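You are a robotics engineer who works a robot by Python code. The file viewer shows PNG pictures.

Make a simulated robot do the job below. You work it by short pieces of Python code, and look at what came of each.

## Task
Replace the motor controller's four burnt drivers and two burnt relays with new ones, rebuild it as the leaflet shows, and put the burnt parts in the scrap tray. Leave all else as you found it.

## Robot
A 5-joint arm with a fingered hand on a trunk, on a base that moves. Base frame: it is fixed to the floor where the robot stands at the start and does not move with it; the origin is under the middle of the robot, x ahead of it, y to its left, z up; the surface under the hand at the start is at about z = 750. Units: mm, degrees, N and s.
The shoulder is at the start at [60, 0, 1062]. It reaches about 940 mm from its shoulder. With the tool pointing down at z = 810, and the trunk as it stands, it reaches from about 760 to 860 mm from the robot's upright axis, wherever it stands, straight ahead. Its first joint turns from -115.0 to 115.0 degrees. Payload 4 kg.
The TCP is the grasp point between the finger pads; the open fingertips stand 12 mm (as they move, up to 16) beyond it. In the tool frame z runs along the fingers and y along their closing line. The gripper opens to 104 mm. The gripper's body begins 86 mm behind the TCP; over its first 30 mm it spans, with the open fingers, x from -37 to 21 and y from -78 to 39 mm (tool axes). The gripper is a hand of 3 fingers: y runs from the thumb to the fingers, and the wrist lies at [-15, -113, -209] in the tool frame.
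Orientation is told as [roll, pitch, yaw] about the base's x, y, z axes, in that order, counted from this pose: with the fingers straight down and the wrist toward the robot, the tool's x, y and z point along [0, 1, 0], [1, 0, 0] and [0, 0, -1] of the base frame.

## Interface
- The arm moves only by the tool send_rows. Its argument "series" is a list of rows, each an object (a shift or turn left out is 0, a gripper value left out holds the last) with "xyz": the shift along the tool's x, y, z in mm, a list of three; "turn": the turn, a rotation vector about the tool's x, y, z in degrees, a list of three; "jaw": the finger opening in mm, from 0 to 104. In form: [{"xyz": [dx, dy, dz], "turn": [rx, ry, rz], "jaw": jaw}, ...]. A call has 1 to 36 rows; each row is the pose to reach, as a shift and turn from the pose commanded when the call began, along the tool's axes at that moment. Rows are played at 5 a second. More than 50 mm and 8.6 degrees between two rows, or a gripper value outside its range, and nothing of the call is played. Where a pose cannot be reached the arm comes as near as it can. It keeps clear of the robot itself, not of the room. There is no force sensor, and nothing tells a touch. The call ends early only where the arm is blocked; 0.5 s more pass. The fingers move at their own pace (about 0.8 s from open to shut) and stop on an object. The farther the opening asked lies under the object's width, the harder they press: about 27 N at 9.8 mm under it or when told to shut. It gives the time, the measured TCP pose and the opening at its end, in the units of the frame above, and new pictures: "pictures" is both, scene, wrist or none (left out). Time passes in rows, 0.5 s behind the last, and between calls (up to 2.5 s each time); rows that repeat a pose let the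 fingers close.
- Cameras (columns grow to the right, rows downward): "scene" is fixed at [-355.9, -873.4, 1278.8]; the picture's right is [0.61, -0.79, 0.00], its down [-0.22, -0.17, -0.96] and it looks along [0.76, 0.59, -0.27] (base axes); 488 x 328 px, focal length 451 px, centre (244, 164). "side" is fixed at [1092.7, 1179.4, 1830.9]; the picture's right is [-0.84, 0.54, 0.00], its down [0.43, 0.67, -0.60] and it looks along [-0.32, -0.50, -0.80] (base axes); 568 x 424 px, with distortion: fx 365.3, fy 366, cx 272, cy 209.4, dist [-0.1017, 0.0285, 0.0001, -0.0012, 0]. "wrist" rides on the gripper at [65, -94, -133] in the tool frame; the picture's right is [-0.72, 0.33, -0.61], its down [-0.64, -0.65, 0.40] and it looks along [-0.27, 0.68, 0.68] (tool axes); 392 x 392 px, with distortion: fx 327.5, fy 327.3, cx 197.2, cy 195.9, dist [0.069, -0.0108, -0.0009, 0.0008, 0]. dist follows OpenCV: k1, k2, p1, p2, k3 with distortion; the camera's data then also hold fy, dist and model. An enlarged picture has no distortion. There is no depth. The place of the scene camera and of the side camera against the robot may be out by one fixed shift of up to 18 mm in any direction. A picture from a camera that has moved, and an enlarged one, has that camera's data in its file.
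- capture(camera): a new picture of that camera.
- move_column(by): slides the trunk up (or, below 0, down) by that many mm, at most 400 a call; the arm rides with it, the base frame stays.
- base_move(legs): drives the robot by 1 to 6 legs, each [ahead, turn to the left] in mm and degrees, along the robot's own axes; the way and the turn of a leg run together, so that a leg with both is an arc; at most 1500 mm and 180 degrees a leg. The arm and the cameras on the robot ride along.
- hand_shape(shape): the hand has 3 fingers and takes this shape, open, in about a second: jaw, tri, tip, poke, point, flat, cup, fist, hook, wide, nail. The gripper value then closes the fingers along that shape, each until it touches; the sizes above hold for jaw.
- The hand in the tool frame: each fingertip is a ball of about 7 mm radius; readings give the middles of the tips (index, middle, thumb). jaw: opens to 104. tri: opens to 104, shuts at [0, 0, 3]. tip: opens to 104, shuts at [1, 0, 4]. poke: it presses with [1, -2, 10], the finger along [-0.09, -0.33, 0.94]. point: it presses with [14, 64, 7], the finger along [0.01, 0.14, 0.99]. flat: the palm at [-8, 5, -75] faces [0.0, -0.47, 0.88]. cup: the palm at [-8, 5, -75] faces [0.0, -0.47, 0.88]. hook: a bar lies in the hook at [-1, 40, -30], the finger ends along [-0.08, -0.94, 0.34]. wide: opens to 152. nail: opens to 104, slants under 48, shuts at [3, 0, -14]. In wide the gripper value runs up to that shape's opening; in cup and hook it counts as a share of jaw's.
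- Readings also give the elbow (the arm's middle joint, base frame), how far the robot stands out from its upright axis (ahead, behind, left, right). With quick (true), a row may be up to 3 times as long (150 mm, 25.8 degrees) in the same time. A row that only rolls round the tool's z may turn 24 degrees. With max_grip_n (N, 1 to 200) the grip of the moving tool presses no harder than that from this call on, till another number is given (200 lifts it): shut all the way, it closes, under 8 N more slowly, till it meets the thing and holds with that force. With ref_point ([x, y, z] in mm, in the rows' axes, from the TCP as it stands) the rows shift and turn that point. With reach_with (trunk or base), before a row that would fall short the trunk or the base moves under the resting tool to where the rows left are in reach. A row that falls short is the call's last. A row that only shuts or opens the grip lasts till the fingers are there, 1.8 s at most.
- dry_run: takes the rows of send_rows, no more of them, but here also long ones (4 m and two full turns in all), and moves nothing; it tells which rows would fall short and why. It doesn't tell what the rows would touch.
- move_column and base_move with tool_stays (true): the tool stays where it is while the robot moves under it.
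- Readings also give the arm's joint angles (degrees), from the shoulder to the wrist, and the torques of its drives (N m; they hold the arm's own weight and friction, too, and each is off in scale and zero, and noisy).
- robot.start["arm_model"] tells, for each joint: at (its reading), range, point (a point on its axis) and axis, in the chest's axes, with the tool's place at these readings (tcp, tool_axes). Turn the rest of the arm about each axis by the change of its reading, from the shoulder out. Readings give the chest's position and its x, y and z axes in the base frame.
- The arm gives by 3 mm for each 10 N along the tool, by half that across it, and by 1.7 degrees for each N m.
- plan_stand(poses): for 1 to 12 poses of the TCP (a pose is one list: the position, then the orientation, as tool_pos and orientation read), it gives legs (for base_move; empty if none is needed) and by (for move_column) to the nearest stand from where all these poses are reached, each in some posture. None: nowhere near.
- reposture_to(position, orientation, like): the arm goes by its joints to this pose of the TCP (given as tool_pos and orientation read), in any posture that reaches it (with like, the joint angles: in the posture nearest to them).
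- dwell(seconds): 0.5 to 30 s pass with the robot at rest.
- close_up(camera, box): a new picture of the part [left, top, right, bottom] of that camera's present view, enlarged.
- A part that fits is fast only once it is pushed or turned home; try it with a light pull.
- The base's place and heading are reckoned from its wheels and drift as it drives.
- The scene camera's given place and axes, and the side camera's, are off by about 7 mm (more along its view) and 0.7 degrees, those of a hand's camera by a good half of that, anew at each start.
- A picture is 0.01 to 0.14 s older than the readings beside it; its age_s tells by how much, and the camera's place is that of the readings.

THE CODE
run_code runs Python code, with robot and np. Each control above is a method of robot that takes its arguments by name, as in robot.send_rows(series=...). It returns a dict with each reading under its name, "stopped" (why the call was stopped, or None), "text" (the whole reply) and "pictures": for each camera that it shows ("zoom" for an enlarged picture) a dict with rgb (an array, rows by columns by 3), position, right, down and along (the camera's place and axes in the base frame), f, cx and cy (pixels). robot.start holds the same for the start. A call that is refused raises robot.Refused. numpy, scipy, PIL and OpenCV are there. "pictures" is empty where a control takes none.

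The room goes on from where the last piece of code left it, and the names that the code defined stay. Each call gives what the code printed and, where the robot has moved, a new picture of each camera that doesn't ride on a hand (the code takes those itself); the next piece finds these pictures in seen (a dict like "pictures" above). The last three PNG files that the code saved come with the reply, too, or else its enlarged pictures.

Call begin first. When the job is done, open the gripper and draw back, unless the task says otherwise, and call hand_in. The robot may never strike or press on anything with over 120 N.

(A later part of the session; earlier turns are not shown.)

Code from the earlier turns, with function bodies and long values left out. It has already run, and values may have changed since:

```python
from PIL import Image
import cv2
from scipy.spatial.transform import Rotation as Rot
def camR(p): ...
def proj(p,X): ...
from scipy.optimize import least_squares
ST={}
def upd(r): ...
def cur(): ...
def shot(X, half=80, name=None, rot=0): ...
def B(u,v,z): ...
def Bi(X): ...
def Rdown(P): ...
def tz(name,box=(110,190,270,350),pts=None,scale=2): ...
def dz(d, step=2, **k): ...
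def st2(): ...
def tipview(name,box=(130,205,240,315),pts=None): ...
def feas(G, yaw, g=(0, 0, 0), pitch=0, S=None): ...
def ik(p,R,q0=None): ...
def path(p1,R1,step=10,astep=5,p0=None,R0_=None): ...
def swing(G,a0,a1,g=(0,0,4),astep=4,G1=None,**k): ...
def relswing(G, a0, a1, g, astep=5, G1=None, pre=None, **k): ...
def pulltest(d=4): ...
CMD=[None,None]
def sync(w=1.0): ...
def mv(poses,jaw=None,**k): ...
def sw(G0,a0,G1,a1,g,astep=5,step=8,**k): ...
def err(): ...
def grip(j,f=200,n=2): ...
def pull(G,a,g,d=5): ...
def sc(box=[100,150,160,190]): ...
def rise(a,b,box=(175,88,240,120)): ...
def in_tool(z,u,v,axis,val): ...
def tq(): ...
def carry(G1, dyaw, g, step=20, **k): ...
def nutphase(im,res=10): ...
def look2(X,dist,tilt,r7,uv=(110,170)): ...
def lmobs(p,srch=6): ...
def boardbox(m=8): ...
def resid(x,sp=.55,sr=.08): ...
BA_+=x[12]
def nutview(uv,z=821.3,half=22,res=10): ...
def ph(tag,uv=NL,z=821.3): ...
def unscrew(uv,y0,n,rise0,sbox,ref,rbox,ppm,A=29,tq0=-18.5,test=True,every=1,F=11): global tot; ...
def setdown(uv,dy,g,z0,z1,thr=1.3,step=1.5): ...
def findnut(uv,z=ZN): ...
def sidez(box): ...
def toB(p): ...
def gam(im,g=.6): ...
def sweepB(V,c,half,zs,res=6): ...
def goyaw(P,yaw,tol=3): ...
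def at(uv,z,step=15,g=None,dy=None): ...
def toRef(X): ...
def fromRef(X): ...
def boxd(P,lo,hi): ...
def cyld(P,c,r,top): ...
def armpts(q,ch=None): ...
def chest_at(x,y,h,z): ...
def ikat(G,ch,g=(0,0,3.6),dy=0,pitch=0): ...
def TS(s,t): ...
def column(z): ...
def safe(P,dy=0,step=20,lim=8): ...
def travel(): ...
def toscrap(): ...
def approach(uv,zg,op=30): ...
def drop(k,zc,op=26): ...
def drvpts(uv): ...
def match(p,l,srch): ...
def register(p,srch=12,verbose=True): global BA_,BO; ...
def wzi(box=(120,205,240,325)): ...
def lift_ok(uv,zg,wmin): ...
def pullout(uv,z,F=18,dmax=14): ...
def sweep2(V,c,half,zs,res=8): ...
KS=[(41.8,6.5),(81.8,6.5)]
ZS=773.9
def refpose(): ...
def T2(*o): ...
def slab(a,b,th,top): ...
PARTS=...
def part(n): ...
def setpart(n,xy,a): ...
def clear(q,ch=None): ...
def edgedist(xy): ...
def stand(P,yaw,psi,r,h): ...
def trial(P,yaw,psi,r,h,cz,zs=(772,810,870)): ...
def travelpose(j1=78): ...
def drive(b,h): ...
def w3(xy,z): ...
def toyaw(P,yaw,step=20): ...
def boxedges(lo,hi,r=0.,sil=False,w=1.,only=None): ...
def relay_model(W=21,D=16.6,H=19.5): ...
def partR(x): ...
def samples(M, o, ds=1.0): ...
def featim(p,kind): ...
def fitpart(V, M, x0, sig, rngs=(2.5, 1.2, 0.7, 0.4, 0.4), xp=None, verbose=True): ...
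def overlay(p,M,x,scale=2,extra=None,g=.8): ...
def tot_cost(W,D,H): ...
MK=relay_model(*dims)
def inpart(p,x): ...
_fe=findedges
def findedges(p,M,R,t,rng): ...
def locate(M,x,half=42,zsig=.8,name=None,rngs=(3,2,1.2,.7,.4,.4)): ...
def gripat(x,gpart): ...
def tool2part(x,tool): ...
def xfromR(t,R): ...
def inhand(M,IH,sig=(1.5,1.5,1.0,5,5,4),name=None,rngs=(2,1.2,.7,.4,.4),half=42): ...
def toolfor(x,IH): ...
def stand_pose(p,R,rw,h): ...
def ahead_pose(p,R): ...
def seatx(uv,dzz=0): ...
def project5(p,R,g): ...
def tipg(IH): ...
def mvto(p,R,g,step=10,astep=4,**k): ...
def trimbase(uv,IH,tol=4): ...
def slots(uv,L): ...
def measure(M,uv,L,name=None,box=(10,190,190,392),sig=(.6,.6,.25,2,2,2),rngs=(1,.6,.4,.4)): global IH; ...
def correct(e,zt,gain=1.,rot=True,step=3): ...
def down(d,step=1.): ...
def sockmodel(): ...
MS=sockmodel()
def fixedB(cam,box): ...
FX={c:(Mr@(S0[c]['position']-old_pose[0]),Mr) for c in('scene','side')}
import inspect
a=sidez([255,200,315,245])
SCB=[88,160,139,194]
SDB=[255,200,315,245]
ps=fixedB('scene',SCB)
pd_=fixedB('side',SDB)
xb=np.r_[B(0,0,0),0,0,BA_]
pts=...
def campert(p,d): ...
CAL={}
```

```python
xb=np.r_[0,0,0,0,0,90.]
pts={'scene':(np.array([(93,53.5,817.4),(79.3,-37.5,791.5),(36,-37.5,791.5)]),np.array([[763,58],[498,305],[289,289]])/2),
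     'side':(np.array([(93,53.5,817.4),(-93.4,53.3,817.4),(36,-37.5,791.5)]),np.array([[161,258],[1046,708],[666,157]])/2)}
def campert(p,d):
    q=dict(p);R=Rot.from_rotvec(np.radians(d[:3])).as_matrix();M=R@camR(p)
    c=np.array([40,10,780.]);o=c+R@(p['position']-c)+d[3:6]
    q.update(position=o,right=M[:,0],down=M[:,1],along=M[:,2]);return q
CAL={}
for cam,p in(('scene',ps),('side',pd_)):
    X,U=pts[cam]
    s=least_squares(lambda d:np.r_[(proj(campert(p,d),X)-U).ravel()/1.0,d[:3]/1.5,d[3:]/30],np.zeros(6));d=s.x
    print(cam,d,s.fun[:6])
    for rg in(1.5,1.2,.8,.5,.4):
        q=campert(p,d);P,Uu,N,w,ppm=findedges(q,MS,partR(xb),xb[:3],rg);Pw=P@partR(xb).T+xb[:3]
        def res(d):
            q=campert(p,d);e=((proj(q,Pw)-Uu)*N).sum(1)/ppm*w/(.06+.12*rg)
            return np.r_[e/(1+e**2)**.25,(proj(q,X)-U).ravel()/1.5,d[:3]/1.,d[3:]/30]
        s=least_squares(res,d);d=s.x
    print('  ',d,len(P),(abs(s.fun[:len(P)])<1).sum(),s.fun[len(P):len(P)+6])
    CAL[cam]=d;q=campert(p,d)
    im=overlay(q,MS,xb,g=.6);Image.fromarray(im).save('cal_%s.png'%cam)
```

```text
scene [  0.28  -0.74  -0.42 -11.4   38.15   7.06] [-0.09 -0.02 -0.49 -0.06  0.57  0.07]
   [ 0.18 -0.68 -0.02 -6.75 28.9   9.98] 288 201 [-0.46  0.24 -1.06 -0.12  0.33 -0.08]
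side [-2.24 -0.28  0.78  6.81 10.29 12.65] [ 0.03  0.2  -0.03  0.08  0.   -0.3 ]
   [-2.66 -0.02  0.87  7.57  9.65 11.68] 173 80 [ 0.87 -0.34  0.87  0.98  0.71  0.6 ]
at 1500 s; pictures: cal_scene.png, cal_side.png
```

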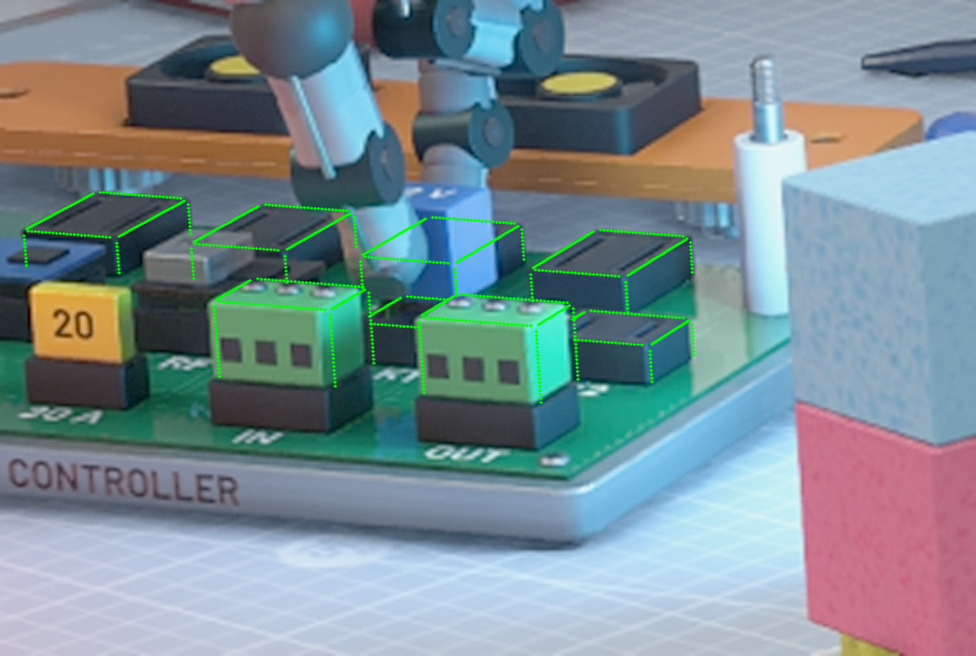

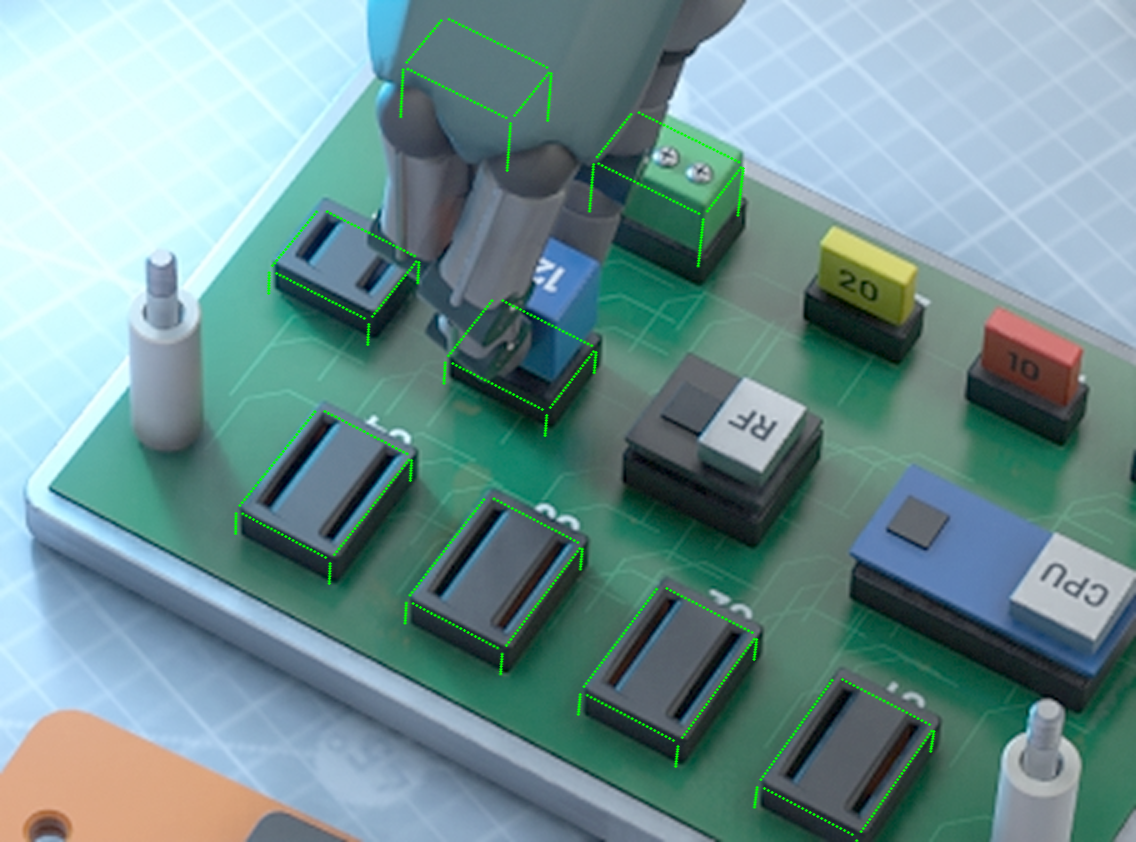

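```python
X=np.array([(67.5,38.65,773.9),(46.3,38.65,773.9),(67.5,67.85,773.9),(-45.7,38.65,773.9),(-66.9,38.65,773.9),(-45.7,67.85,773.9),(93.3,-2.8,773.9),(93.3,15.8,773.9),(93,53.5,817.4),(-93.4,53.3,817.4),(36,-37.5,791.5)])
U=np.array([(325,402),(417,448),(241,508),(842,670),(940,714),(762,780),(326,198),(275,260),(161,258),(1046,708),(666,157)])/2
p=pd_
s=least_squares(lambda d:np.r_[(proj(campert(p,d),X)-U).ravel()/1.0,d[:3]/1.5,d[3:]/30],np.zeros(6));d=s.x;print(d,s.fun[:22])
for rg in(.5,.4,.3):
    q=campert(p,d);P,Uu,N,w,ppm=findedges(q,MS,partR(xb),xb[:3],rg);Pw=P
    def res(d):
        q=campert(p,d);e=((proj(q,Pw)-Uu)*N).sum(1)/ppm*w/(.06+.12*rg)
        return np.r_[e/(1+e**2)**.25,(proj(q,X)-U).ravel()/1.,d[:3]/1.,d[3:]/30]
    s=least_squares(res,d);d=s.x
print(d,len(P),(abs(s.fun[:len(P)])<1).sum());CAL['side']=d
def fcam(cam,box=None):
    return campert(fixedB(cam,box or {'scene':SCB,'side':SDB}[cam]),CAL[cam])
MK0={k:v for k,v in MK.items() if k!='tm'}
x=np.r_[KS[0][0],KS[0][1],ZS+4.5,0,0,90.]
qs,qd=fcam('scene'),fcam('side')
x=fitpart([qs,qd],MK0,x,[1,1,2,1,1,1],rngs=(1.5,1,.6,.4))
Image.fromarray(overlay(qs,MK0,x,g=.6)).save('cal_scene.png');im=overlay(qd,MS,xb,g=.6);Image.fromarray(np.maximum(im,overlay(qd,MK0,x,g=.6))).save('cal_side.png')
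```

```text
[-1.01 -0.47  0.88  6.79 12.26 13.89] [-1.01 -0.02  0.19  1.17 -0.34 -0.15 -1.53 -1.75 -0.53  1.88 -0.95 -0.71 -0.67  0.82 -0.78  1.86  1.99  0.7   0.81 -0.12  2.83 -3.69]
[-1.04 -0.76  1.04  7.94 10.05 10.51] 198 178
fit [ 41.55   6.22 778.65   0.06  -0.09  89.98] n 57 inl 54 sd [0.18 0.16 0.08 0.63 0.63 0.82]
at 1500 s; pictures: cal_scene.png, cal_side.png
```

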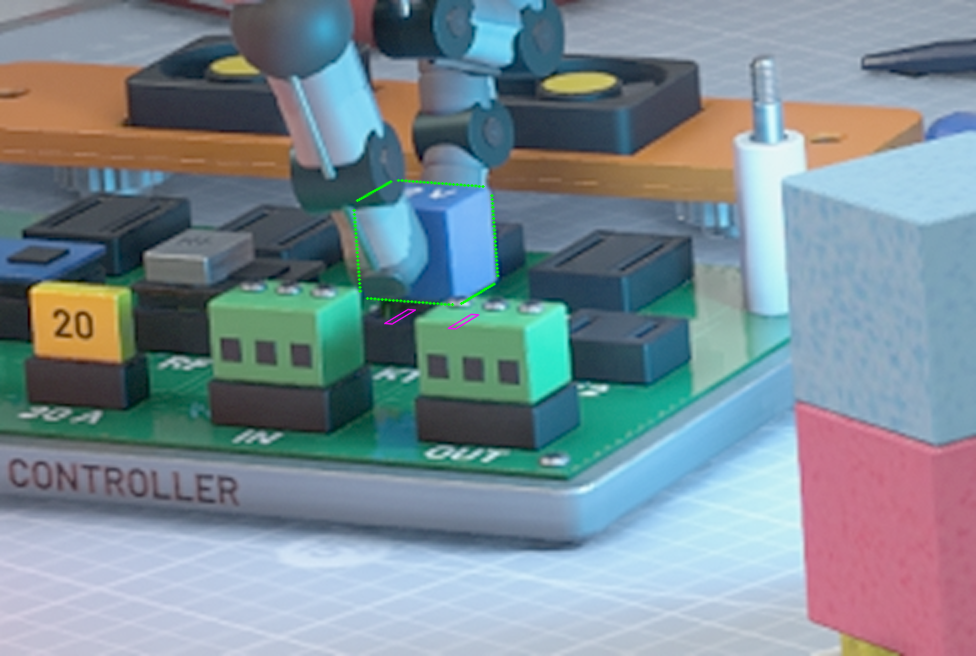

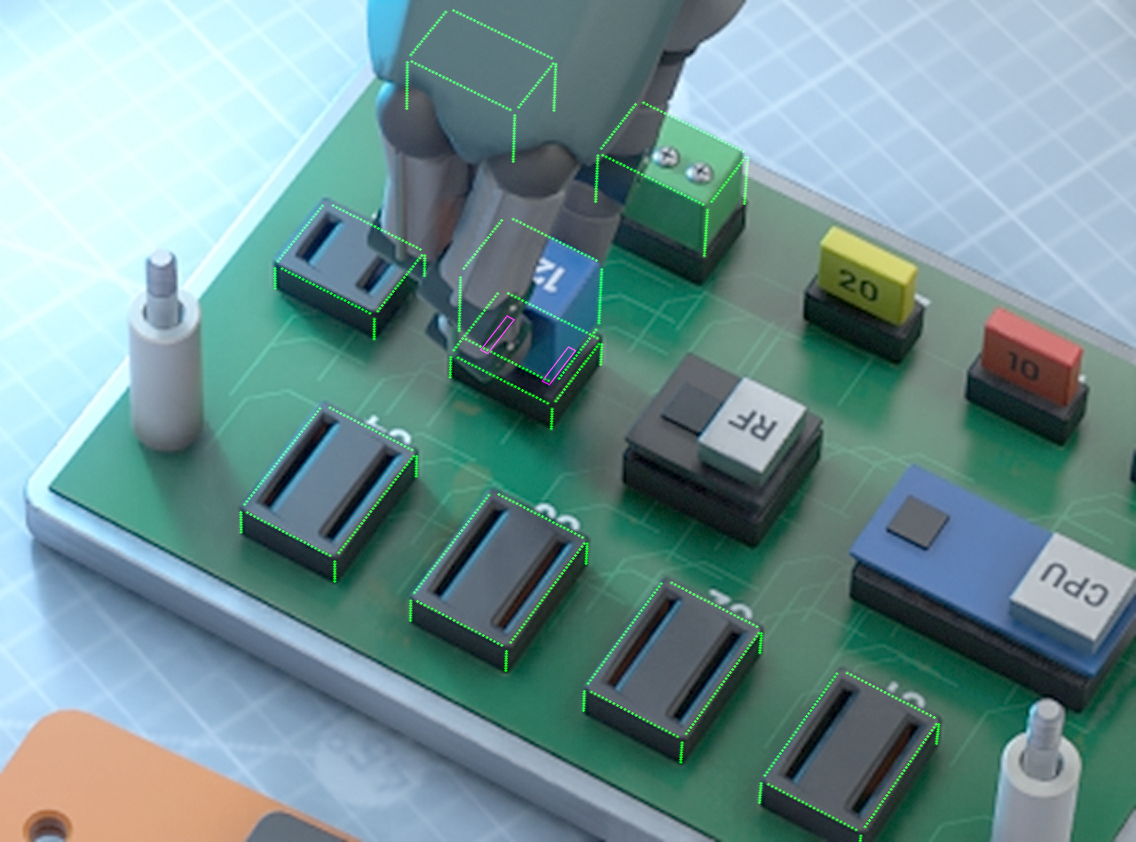

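```python
xk=x.copy()
def fmeas(M,x,name=None,sig=(.5,.5,2,1,1,1),rngs=(1.5,1,.6,.4),boxes=(None,None)):
    qs,qd=fcam('scene',boxes[0]),fcam('side',boxes[1])
    x=fitpart([qs,qd],M,x,sig,rngs=rngs,verbose=False)
    if name:
        a=overlay(qs,M,x,g=.6);b=overlay(qd,M,x,g=.6);Image.fromarray(a).save(name+'_s.png');Image.fromarray(b).save(name+'_d.png')
    return x
grip(0,18,3);print(tq(),err(),ST['gripper_width'])
xk=fmeas(MK0,xk);print(xk)
for i in range(4):
    down(1.);xk=fmeas(MK0,xk,'k1');print(i,'gap %.2f'%(xk[2]-ZS),xk,tq(),err(),ST['gripper_width'],Bi(cur()[0]))
    if xk[2]-ZS<3.5:break
```

```text
[-14.4   -2.37   0.1 ] [2.69 1.43 3.53] 13.9
[ 41.4    6.45 778.38  -0.05  -0.49  89.85]
0 gap 4.41 [ 41.2    6.55 778.31  -0.25  -0.75  89.92] [-13.6   -1.49   0.32] [3.61 2.06 3.93] 14.0 [ 45.57   6.2  792.97]
1 gap 3.75 [ 41.08   6.57 777.65  -0.42  -0.98  89.98] [-14.05  -2.21   0.15] [-1.18  0.28  3.83] 12.5 [ 40.78   4.41 791.87]
2 gap 3.48 [ 41.17   6.44 777.38  -0.16  -1.02  90.  ] [-13.07  -1.2    0.35] [-0.87 -0.    4.53] 12.5 [ 41.08   4.13 791.57]
at 1502 s; pictures: scene, side, k1_s.png, k1_d.png
```

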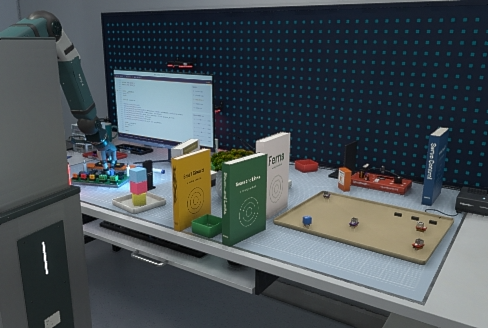

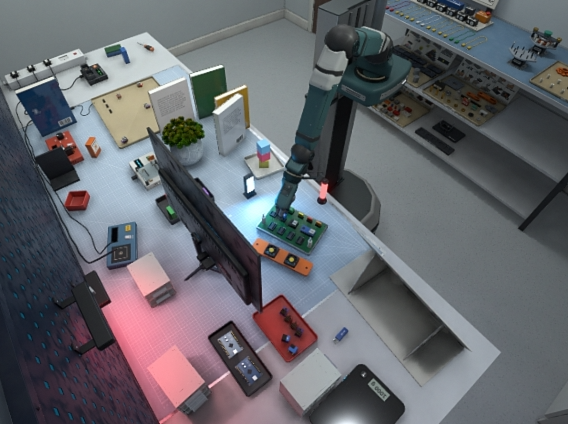

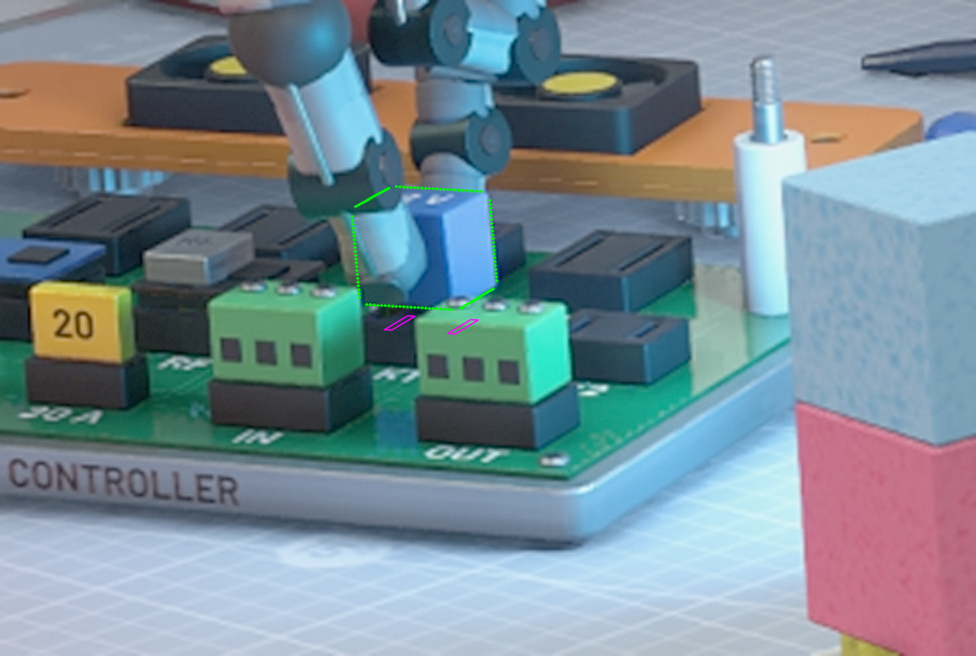

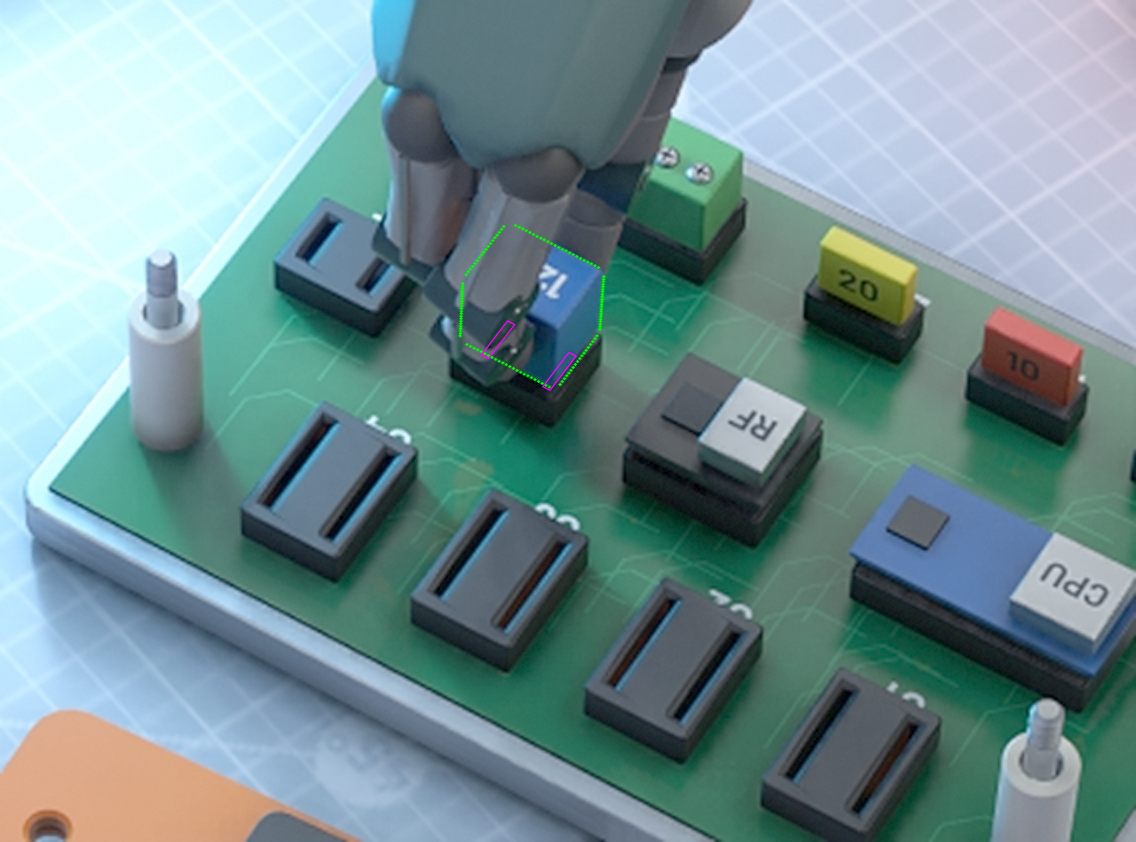

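```python
for i in range(9):
    down(1.);xk=fmeas(MK0,xk-[0,0,.5,0,0,0],'k1');print(i,'gap %.2f'%(xk[2]-ZS),xk,tq(),err(),ST['gripper_width'],Bi(cur()[0]))
    if tq()[0]>-5.5:break
```

```text
0 gap 3.39 [ 41.15   6.54 777.29  -0.08  -1.1   90.12] [-12.97  -1.79   0.31] [-0.86  0.22  5.43] 12.5 [ 41.09   4.35 791.47]
1 gap 3.09 [ 41.13   6.54 776.99  -0.14  -1.03  90.  ] [-13.56  -2.31   0.07] [-0.88  1.61  4.13] 12.5 [ 41.07   5.74 789.17]
2 gap 1.69 [ 41.11   6.76 775.59  -0.16  -1.22  90.01] [-13.11  -1.3    0.3 ] [-0.72  1.29  4.73] 12.4 [ 41.23   5.42 788.77]
3 gap 1.35 [ 41.11   7.   775.25  -0.3   -1.43  89.81] [-13.62  -1.6    0.3 ] [0.43 0.87 6.13] 12.4 [ 42.38   5.01 789.17]
4 gap 1.25 [ 41.35   7.04 775.15  -0.21  -1.35  89.72] [-12.21  -1.59   0.42] [0.64 1.67 6.33] 13.5 [ 42.6    5.8  788.37]
5 gap 0.45 [ 41.58   6.6  774.35  -0.02  -0.89  89.67] [-11.12  -1.31   0.43] [0.43 1.9  7.03] 14.1 [ 42.38   6.04 788.07]
6 gap -0.10 [ 41.83   6.29 773.8    0.2   -0.75  89.69] [-10.     0.14   0.8 ] [0.38 1.82 7.83] 14.1 [ 42.33   5.95 787.87]
7 gap -0.25 [ 41.83   6.22 773.65   0.24  -0.76  89.88] [-9.18 -0.48  0.8 ] [0.14 2.19 7.63] 14.6 [ 42.08   6.32 786.67]
8 gap -0.66 [ 41.99   6.01 773.24   0.52  -0.75  89.89] [-9.18  0.64  0.94] [0.26 2.   8.53] 14.5 [ 42.21   6.14 786.57]
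at 1506 s; pictures: scene, side, k1_s.png, k1_d.png
```

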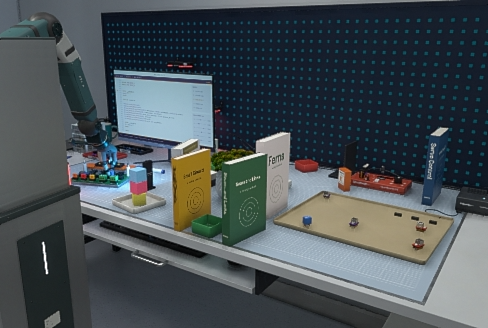

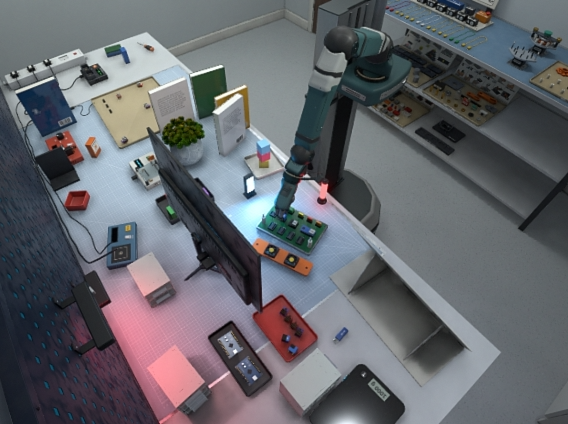

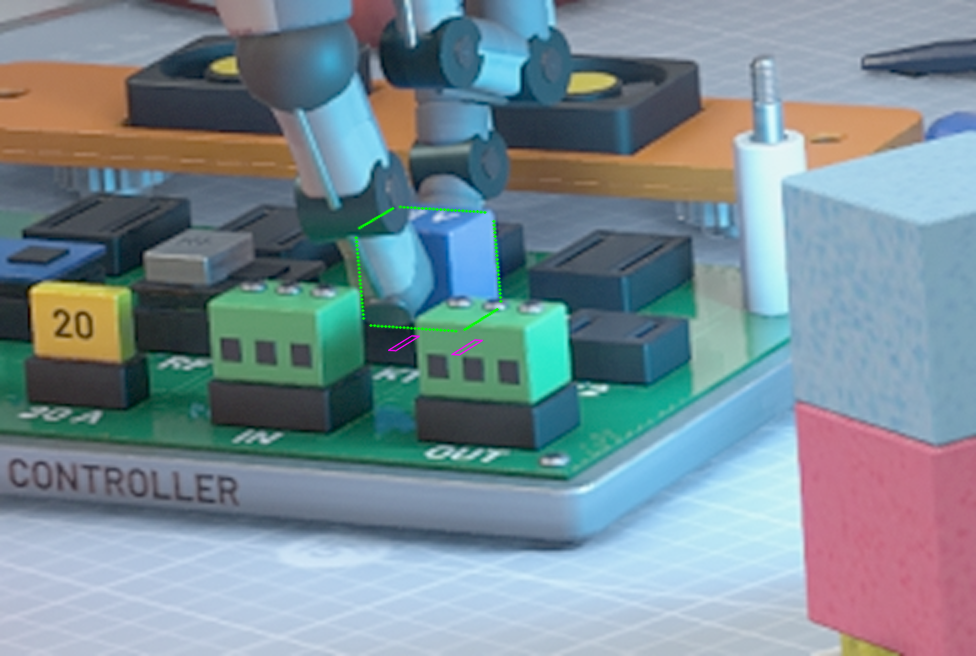

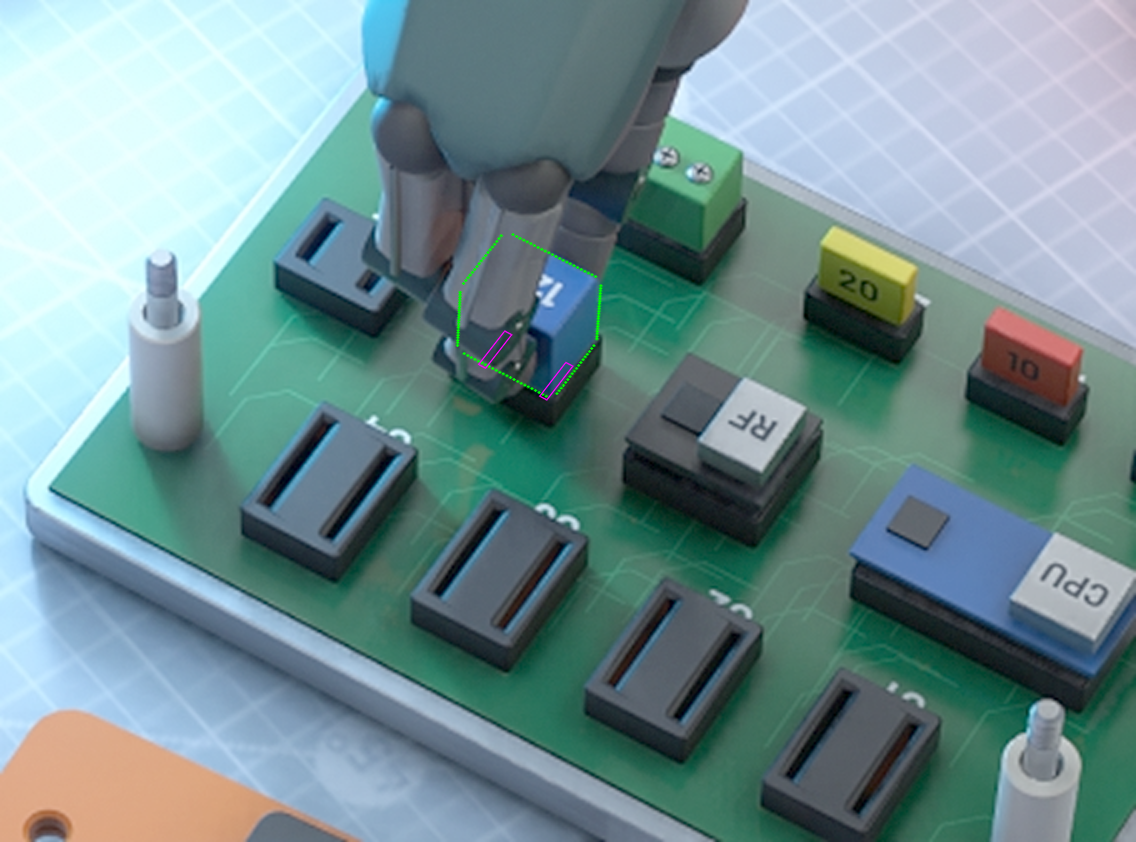

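```python
down(-7.5,1.5);print(tq(),err());xk=fmeas(MK0,xk,None);print('gap %.2f'%(xk[2]-ZS),xk)
grip(27,18,3);print(tq(),err(),ST['gripper_width'])
down(-45,8);sync();
xk=fmeas(MK0,xk,'k1',rngs=(1,.6,.4,.4));print('gap %.2f'%(xk[2]-ZS),xk,tq())
p=shot(B(41.8,6.5,785),60,'k1w.png')
```

```text
[-15.26  -1.79   0.1 ] [1.94 1.52 2.03]
gap -0.68 [ 42.05   5.92 773.22   0.48  -0.83  89.73]
[-18.77  -4.25  -0.55] [-0.76  1.2  -0.37] 27.0
gap -0.46 [ 42.16   5.84 773.44   0.11  -0.84  89.34] [-18.32  -4.18  -0.47]
at 1510 s; pictures: scene, side, k1_s.png, k1_d.png, k1w.png
```

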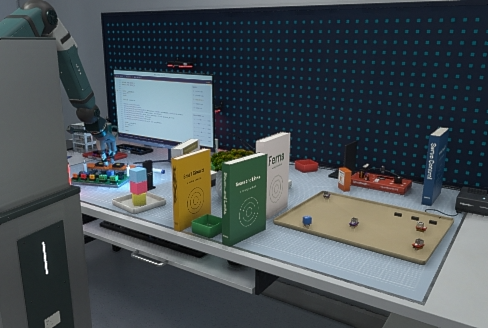

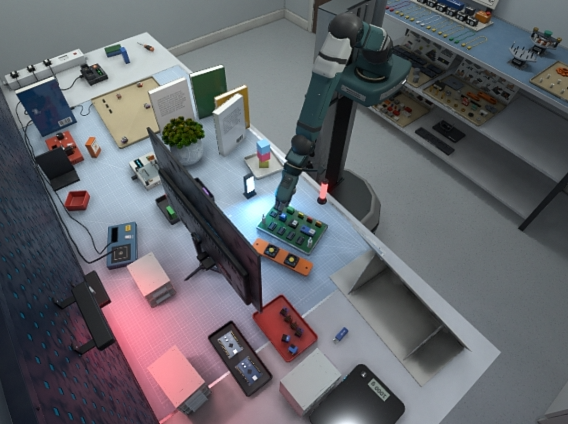

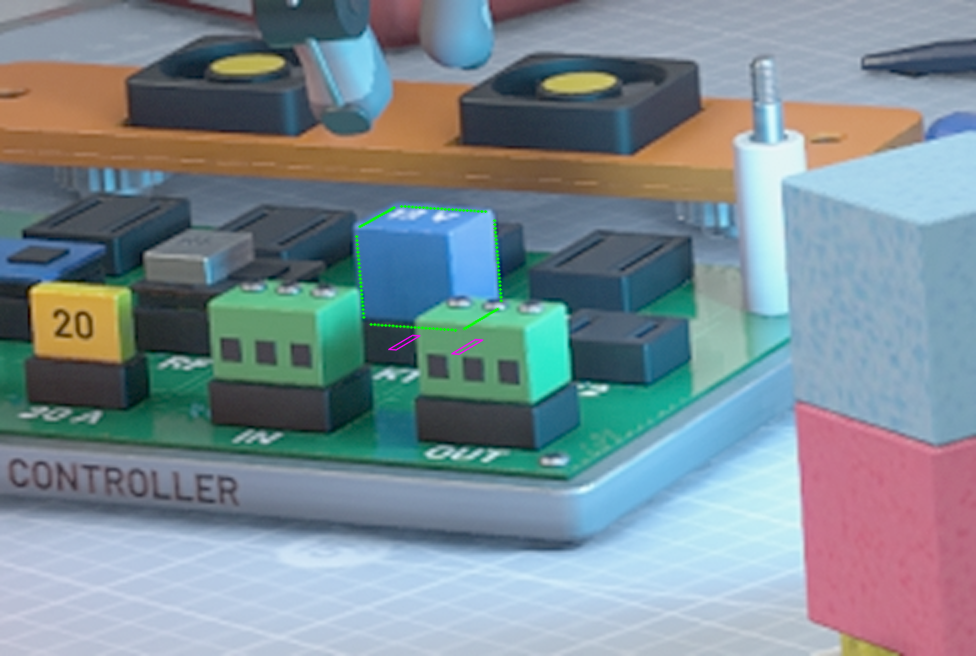

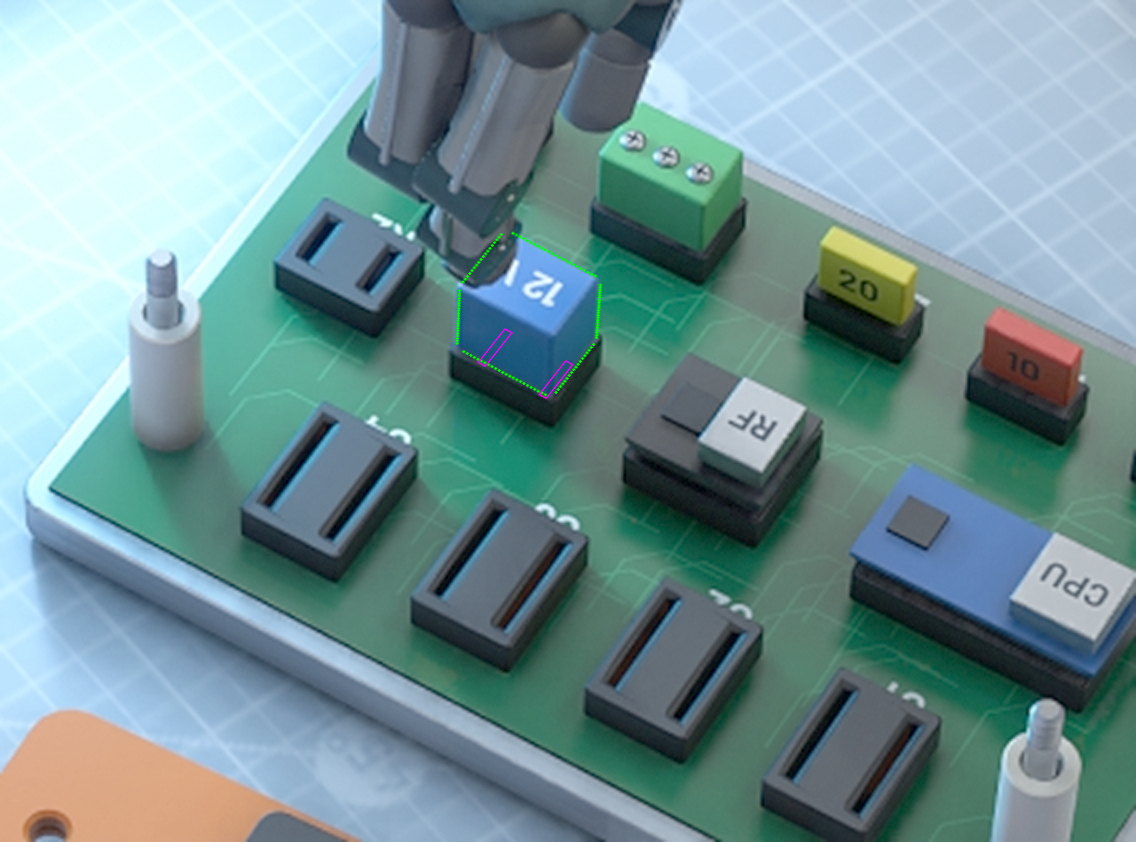

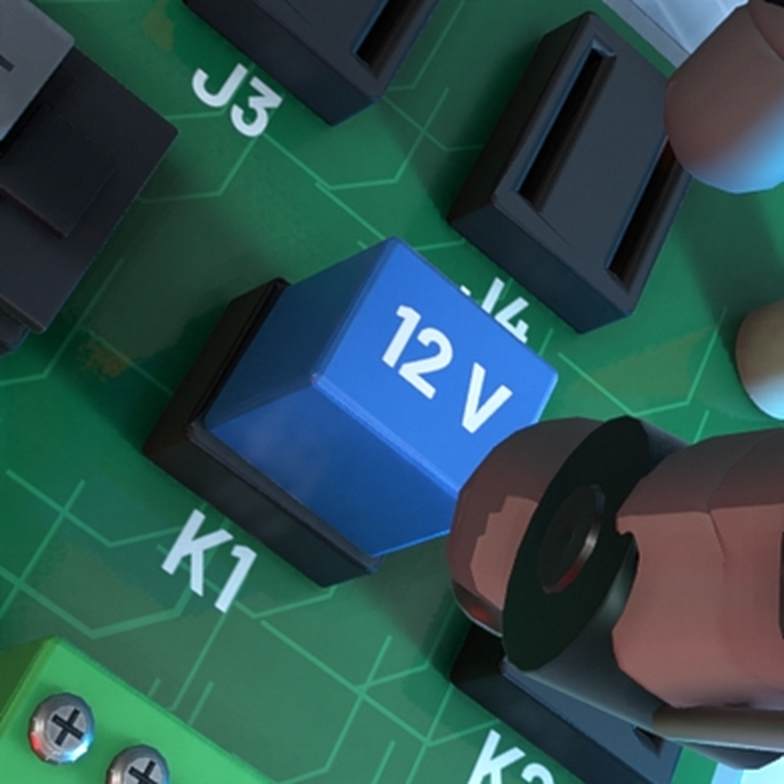

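```python
ref1=sc(SCB).copy()
down(-15,8)
r=robot.hand_shape(shape='poke');ST.update({k:v for k,v in r.items() if k not in('pictures','text')});print(r['text'][:900])
sync()
gk=np.array([1,-2,10.])
carry(B(41.8,6.5,803),0,gk,10);print(Bi(cur()[0]+cur()[1]@gk),tq())
xx=fmeas(MK0,xk,'k1',rngs=(.4,));p=shot(B(41.8,6.5,792),60,'k1w.png')
```

```text
time: 1512.9
tool_pos: [645.4, 592.8, 844.8]
orientation: [-3.2, -1.5, 29.2]
gripper_width: 0.1
shape: poke
fingertips: [[1.5, 6.0, 4.9], [-8.7, -3.3, -40.7], [11.5, 0.2, -36.6]]
joint angles: [82.1, 50.1, 0.0, 102.3, 0.0, -11.0, -5.3]
joint torques: [0.55, -18.29, -0.43, -4.77, 0.04, -0.48, -0.26]
elbow: [364.6, 449.0, 1347.6]
trunk travel left (down, up): [-673.0, 317.0]
robot x, y, heading: [124.8, 269.7, 107.1]
stands out: [286.0, 286.0, 326.0, 640.0]
chest position: [123.7, 272.6, 1158.9]
chest axes: [[-0.2935, 0.9559, 0.0], [-0.9559, -0.2935, 0.0001], [0.0001, 0.0, 1.0]]
[ 42.67   8.05 803.66] [-19.17  -4.37  -0.58]
at 1514 s; pictures: scene, side, k1_s.png, k1_d.png, k1w.png
```

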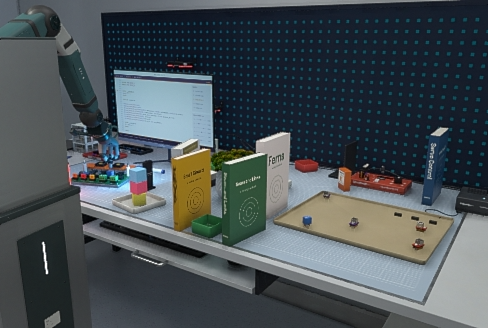

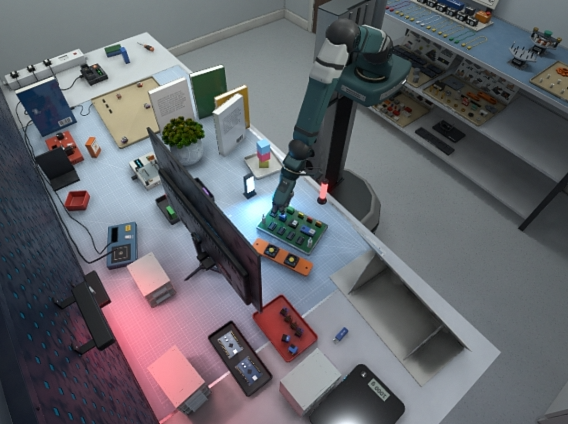

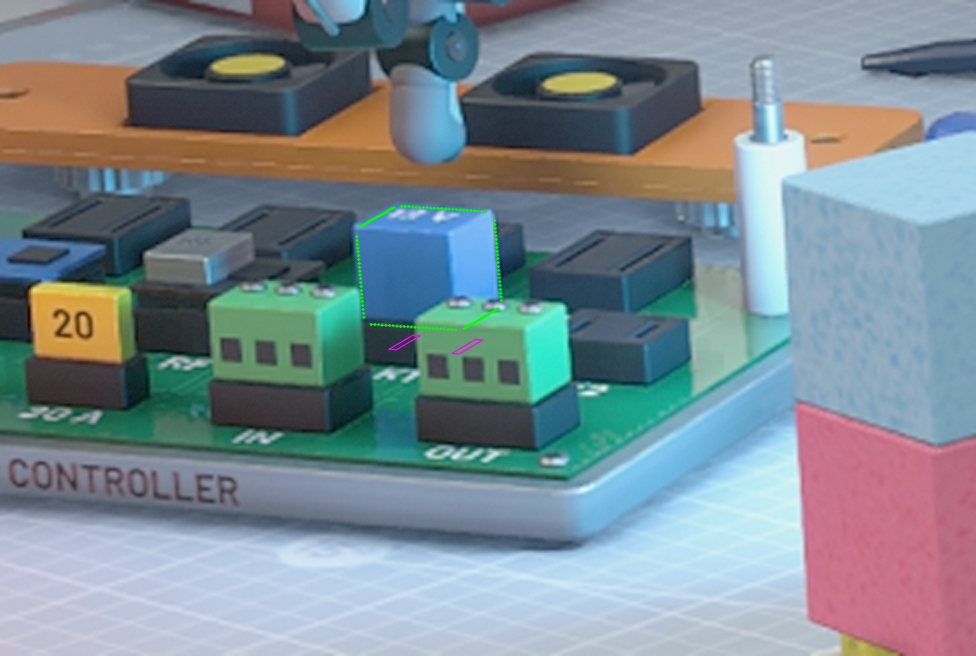

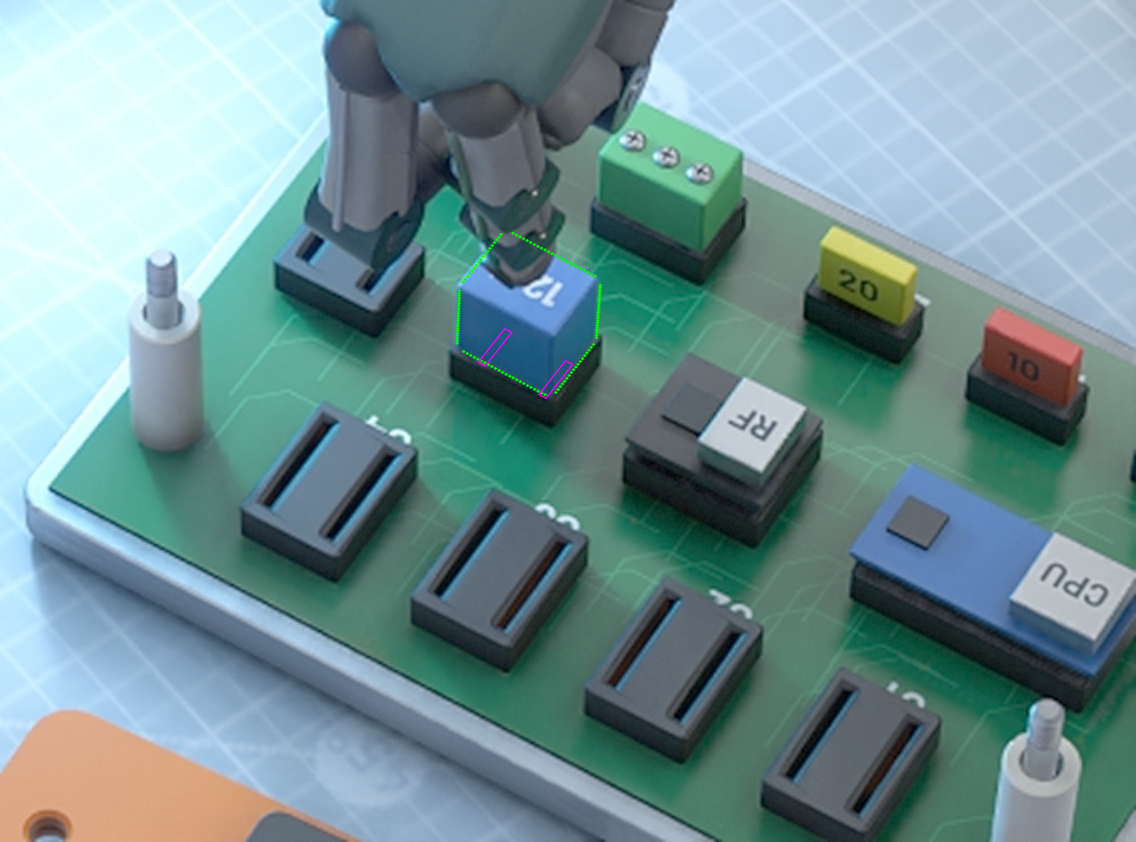

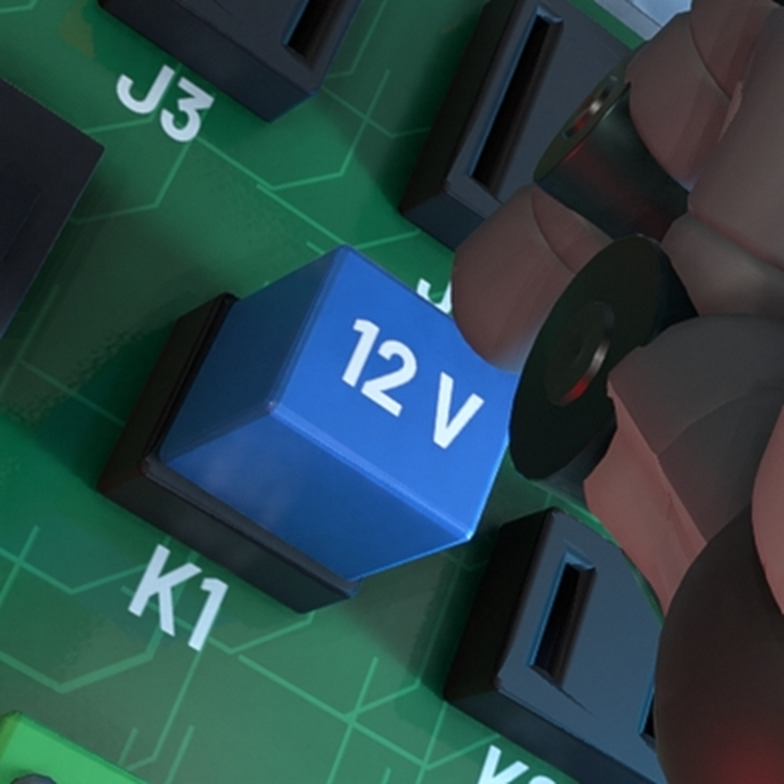

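```python
gk=np.array([1.5,6,11.9])
def shift(a,b,box,m=14):
    x0,y0_,x1,y1=box;t=a[y0_:y1,x0:x1];c=cv2.matchTemplate(b[y0_-m:y1+m,x0-m:x1+m],t,cv2.TM_CCOEFF_NORMED);_,mx,_,(x,y)=cv2.minMaxLoc(c)
    dx=dy=0
    if 0<x<c.shape[1]-1 and 0<y<c.shape[0]-1:
        dx=.5*(c[y,x-1]-c[y,x+1])/(c[y,x-1]-2*mx+c[y,x+1]);dy=.5*(c[y-1,x]-c[y+1,x])/(c[y-1,x]-2*mx+c[y+1,x])
    return np.array([x-m+dx,y-m+dy,mx])
def dz(d,g,step=2.):
    mvto(CMD[0]+[0,0,d],CMD[1],g,step)
carry(B(41.8,6.0,797),0,gk,5);t0=tq();print(Bi(cur()[0]+cur()[1]@gk),t0)
for i in range(9):
    dz(-2,gk);F=(tq()[0]-t0[0])/.6
    print(i,'F %.1f'%F,Bi(cur()[0]+cur()[1]@gk),err(),ST['fingertips'][0],shift(ref1,sc(SCB),(222,100,252,125)))
    if F>21:break
xx=fmeas(MK0,xk,'k1',rngs=(.4,))
```

```text
[ 42.03   8.16 797.68] [-18.03  -4.39  -0.56]
0 F -0.7 [ 42.91   7.87 794.57] [ 1.1   1.86 -0.44] [2.3, 0.8, 3.1] [0.14 0.37 0.97]
1 F -0.7 [ 41.66   7.55 792.78] [-0.12  1.52 -0.24] [2.3, 0.8, 3.1] [0.15 0.37 0.96]
2 F 0.4 [ 41.98   7.75 791.6 ] [0.2  1.68 0.56] [2.3, 0.8, 3.1] [0.18 0.42 0.96]
3 F 2.9 [ 42.07   7.46 791.49] [0.28 1.41 2.46] [2.3, 0.8, 3.1] [0.16 0.42 0.96]
4 F 7.6 [ 41.31   8.86 792.73] [-0.46  2.74  5.66] [1.8, -1.3, 3.1] [0.14 0.45 0.95]
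5 F 11.3 [ 41.51   9.23 792.54] [-0.27  3.09  7.46] [1.8, -1.3, 3.1] [0.13 0.47 0.95]
6 F 16.2 [ 42.94  10.18 791.76] [1.15 4.01 8.67] [1.5, -1.3, 1.9] [-0.09  0.52  0.95]
7 F 16.6 [ 42.01  10.36 790.66] [0.22 4.19 9.57] [3.2, -2.2, 2.0] [-0.16  0.54  0.95]
8 F 21.2 [ 42.    10.96 790.77] [ 0.19  4.77 11.67] [3.2, -2.2, 2.0] [-0.23  0.49  0.95]
at 1520 s; pictures: scene, side, k1_s.png, k1_d.png
```

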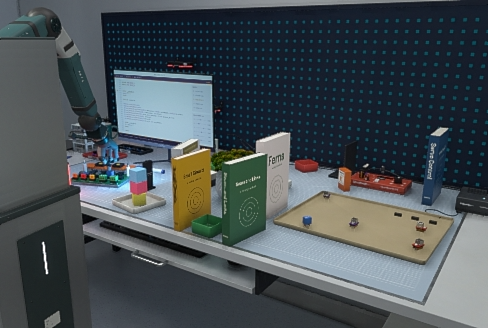

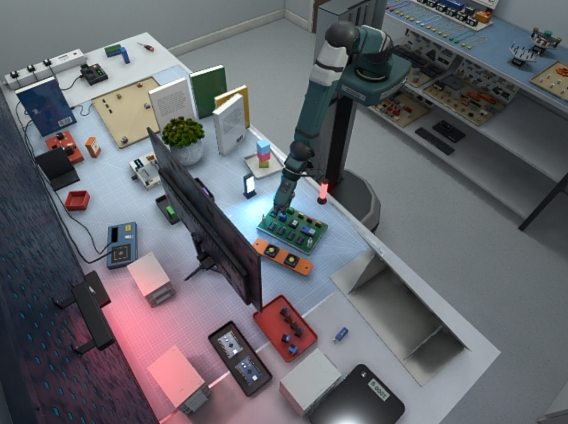

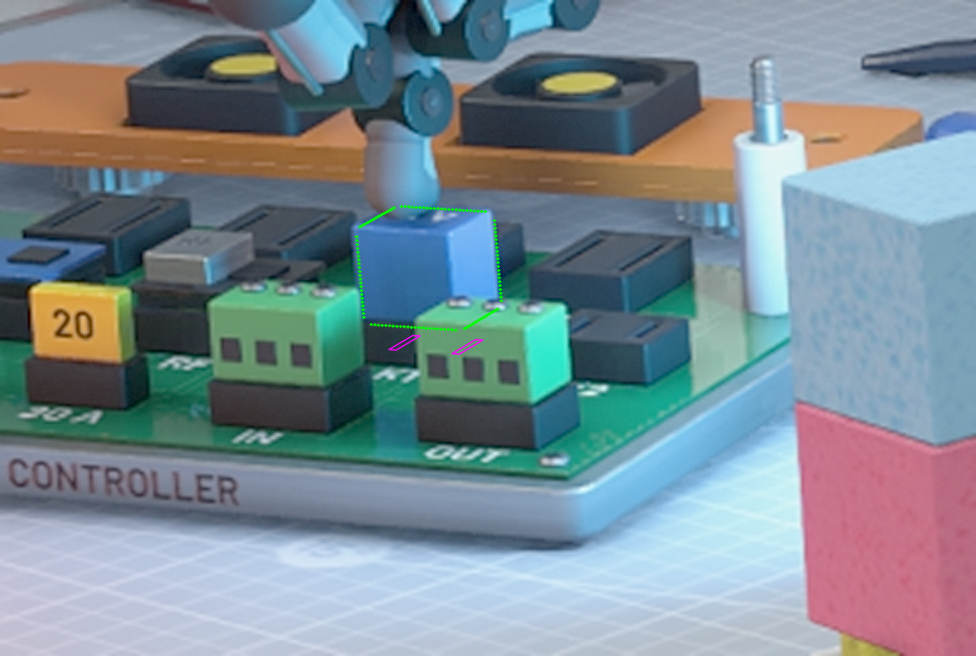

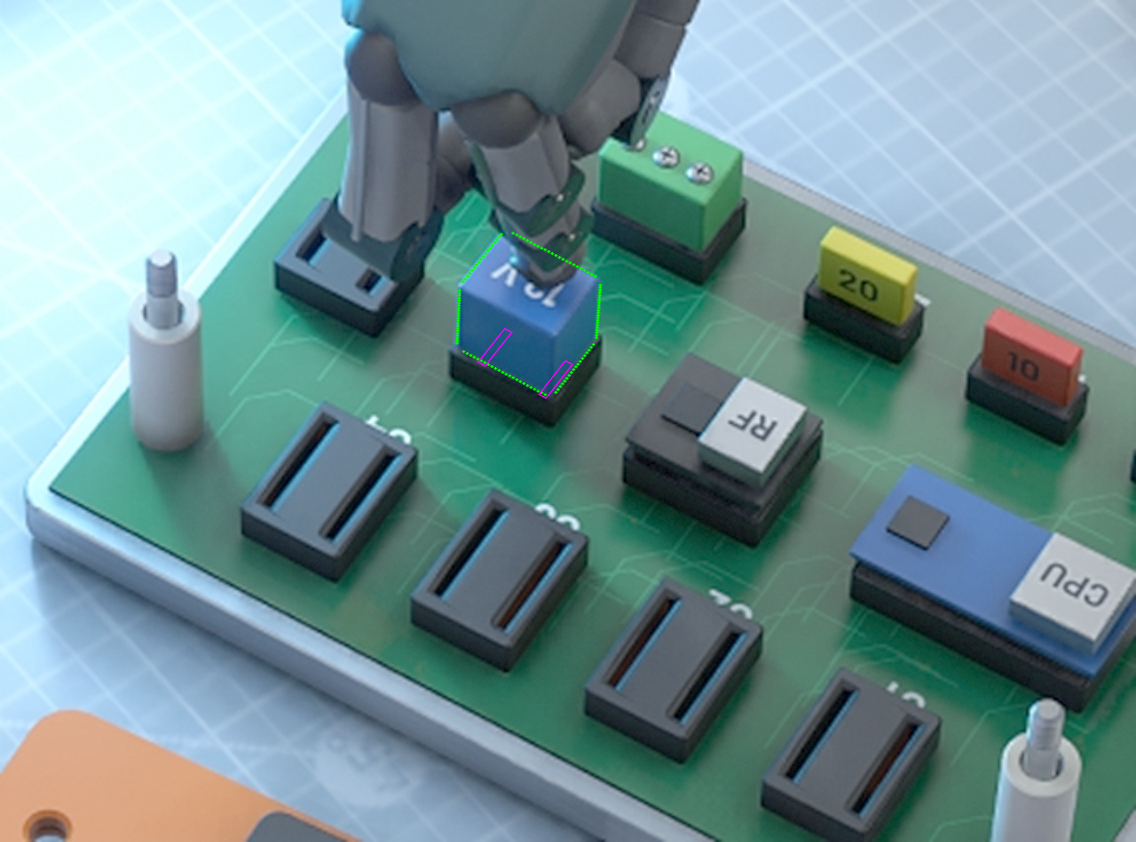

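```python
gk=np.array([2.3,0.,10.1])
dz(-0,gk) if 0 else None
mvto(CMD[0]+[0,0,14],CMD[1],gk,3);mvto(CMD[0]+[0,0,60],CMD[1],gk,12);sync()
print(shift(ref1,sc(SCB),(222,100,252,125)))
upd(robot.hand_shape(shape='tip'));grip(27,10,3);sync()
print(PARTS)
```

```text
[-0.05 -0.06  1.  ]
{'P1': [array([ 854.26, -353.9 ,   -0.  ]), np.float64(-1.264950813422825)], 'P2': [array([1021.57, -172.37,   -0.  ]), np.float64(192.73504918657719)], 'R1': [array([ 830.65, -546.12,   -0.  ]), np.float64(-19.264950813422825)], 'R2': [array([ 948.98, -514.77,   -0.  ]), np.float64(89.73504918657717)], 'Ka': [array([1045.41, -227.35,   -0.  ]), np.float64(-2.264950813422825)], 'Kb': [array([ 774.4 , -247.66,   -0.  ]), np.float64(62.73504918657717)]}
at 1526 s; pictures: scene, side, 1843_zoom.png
```

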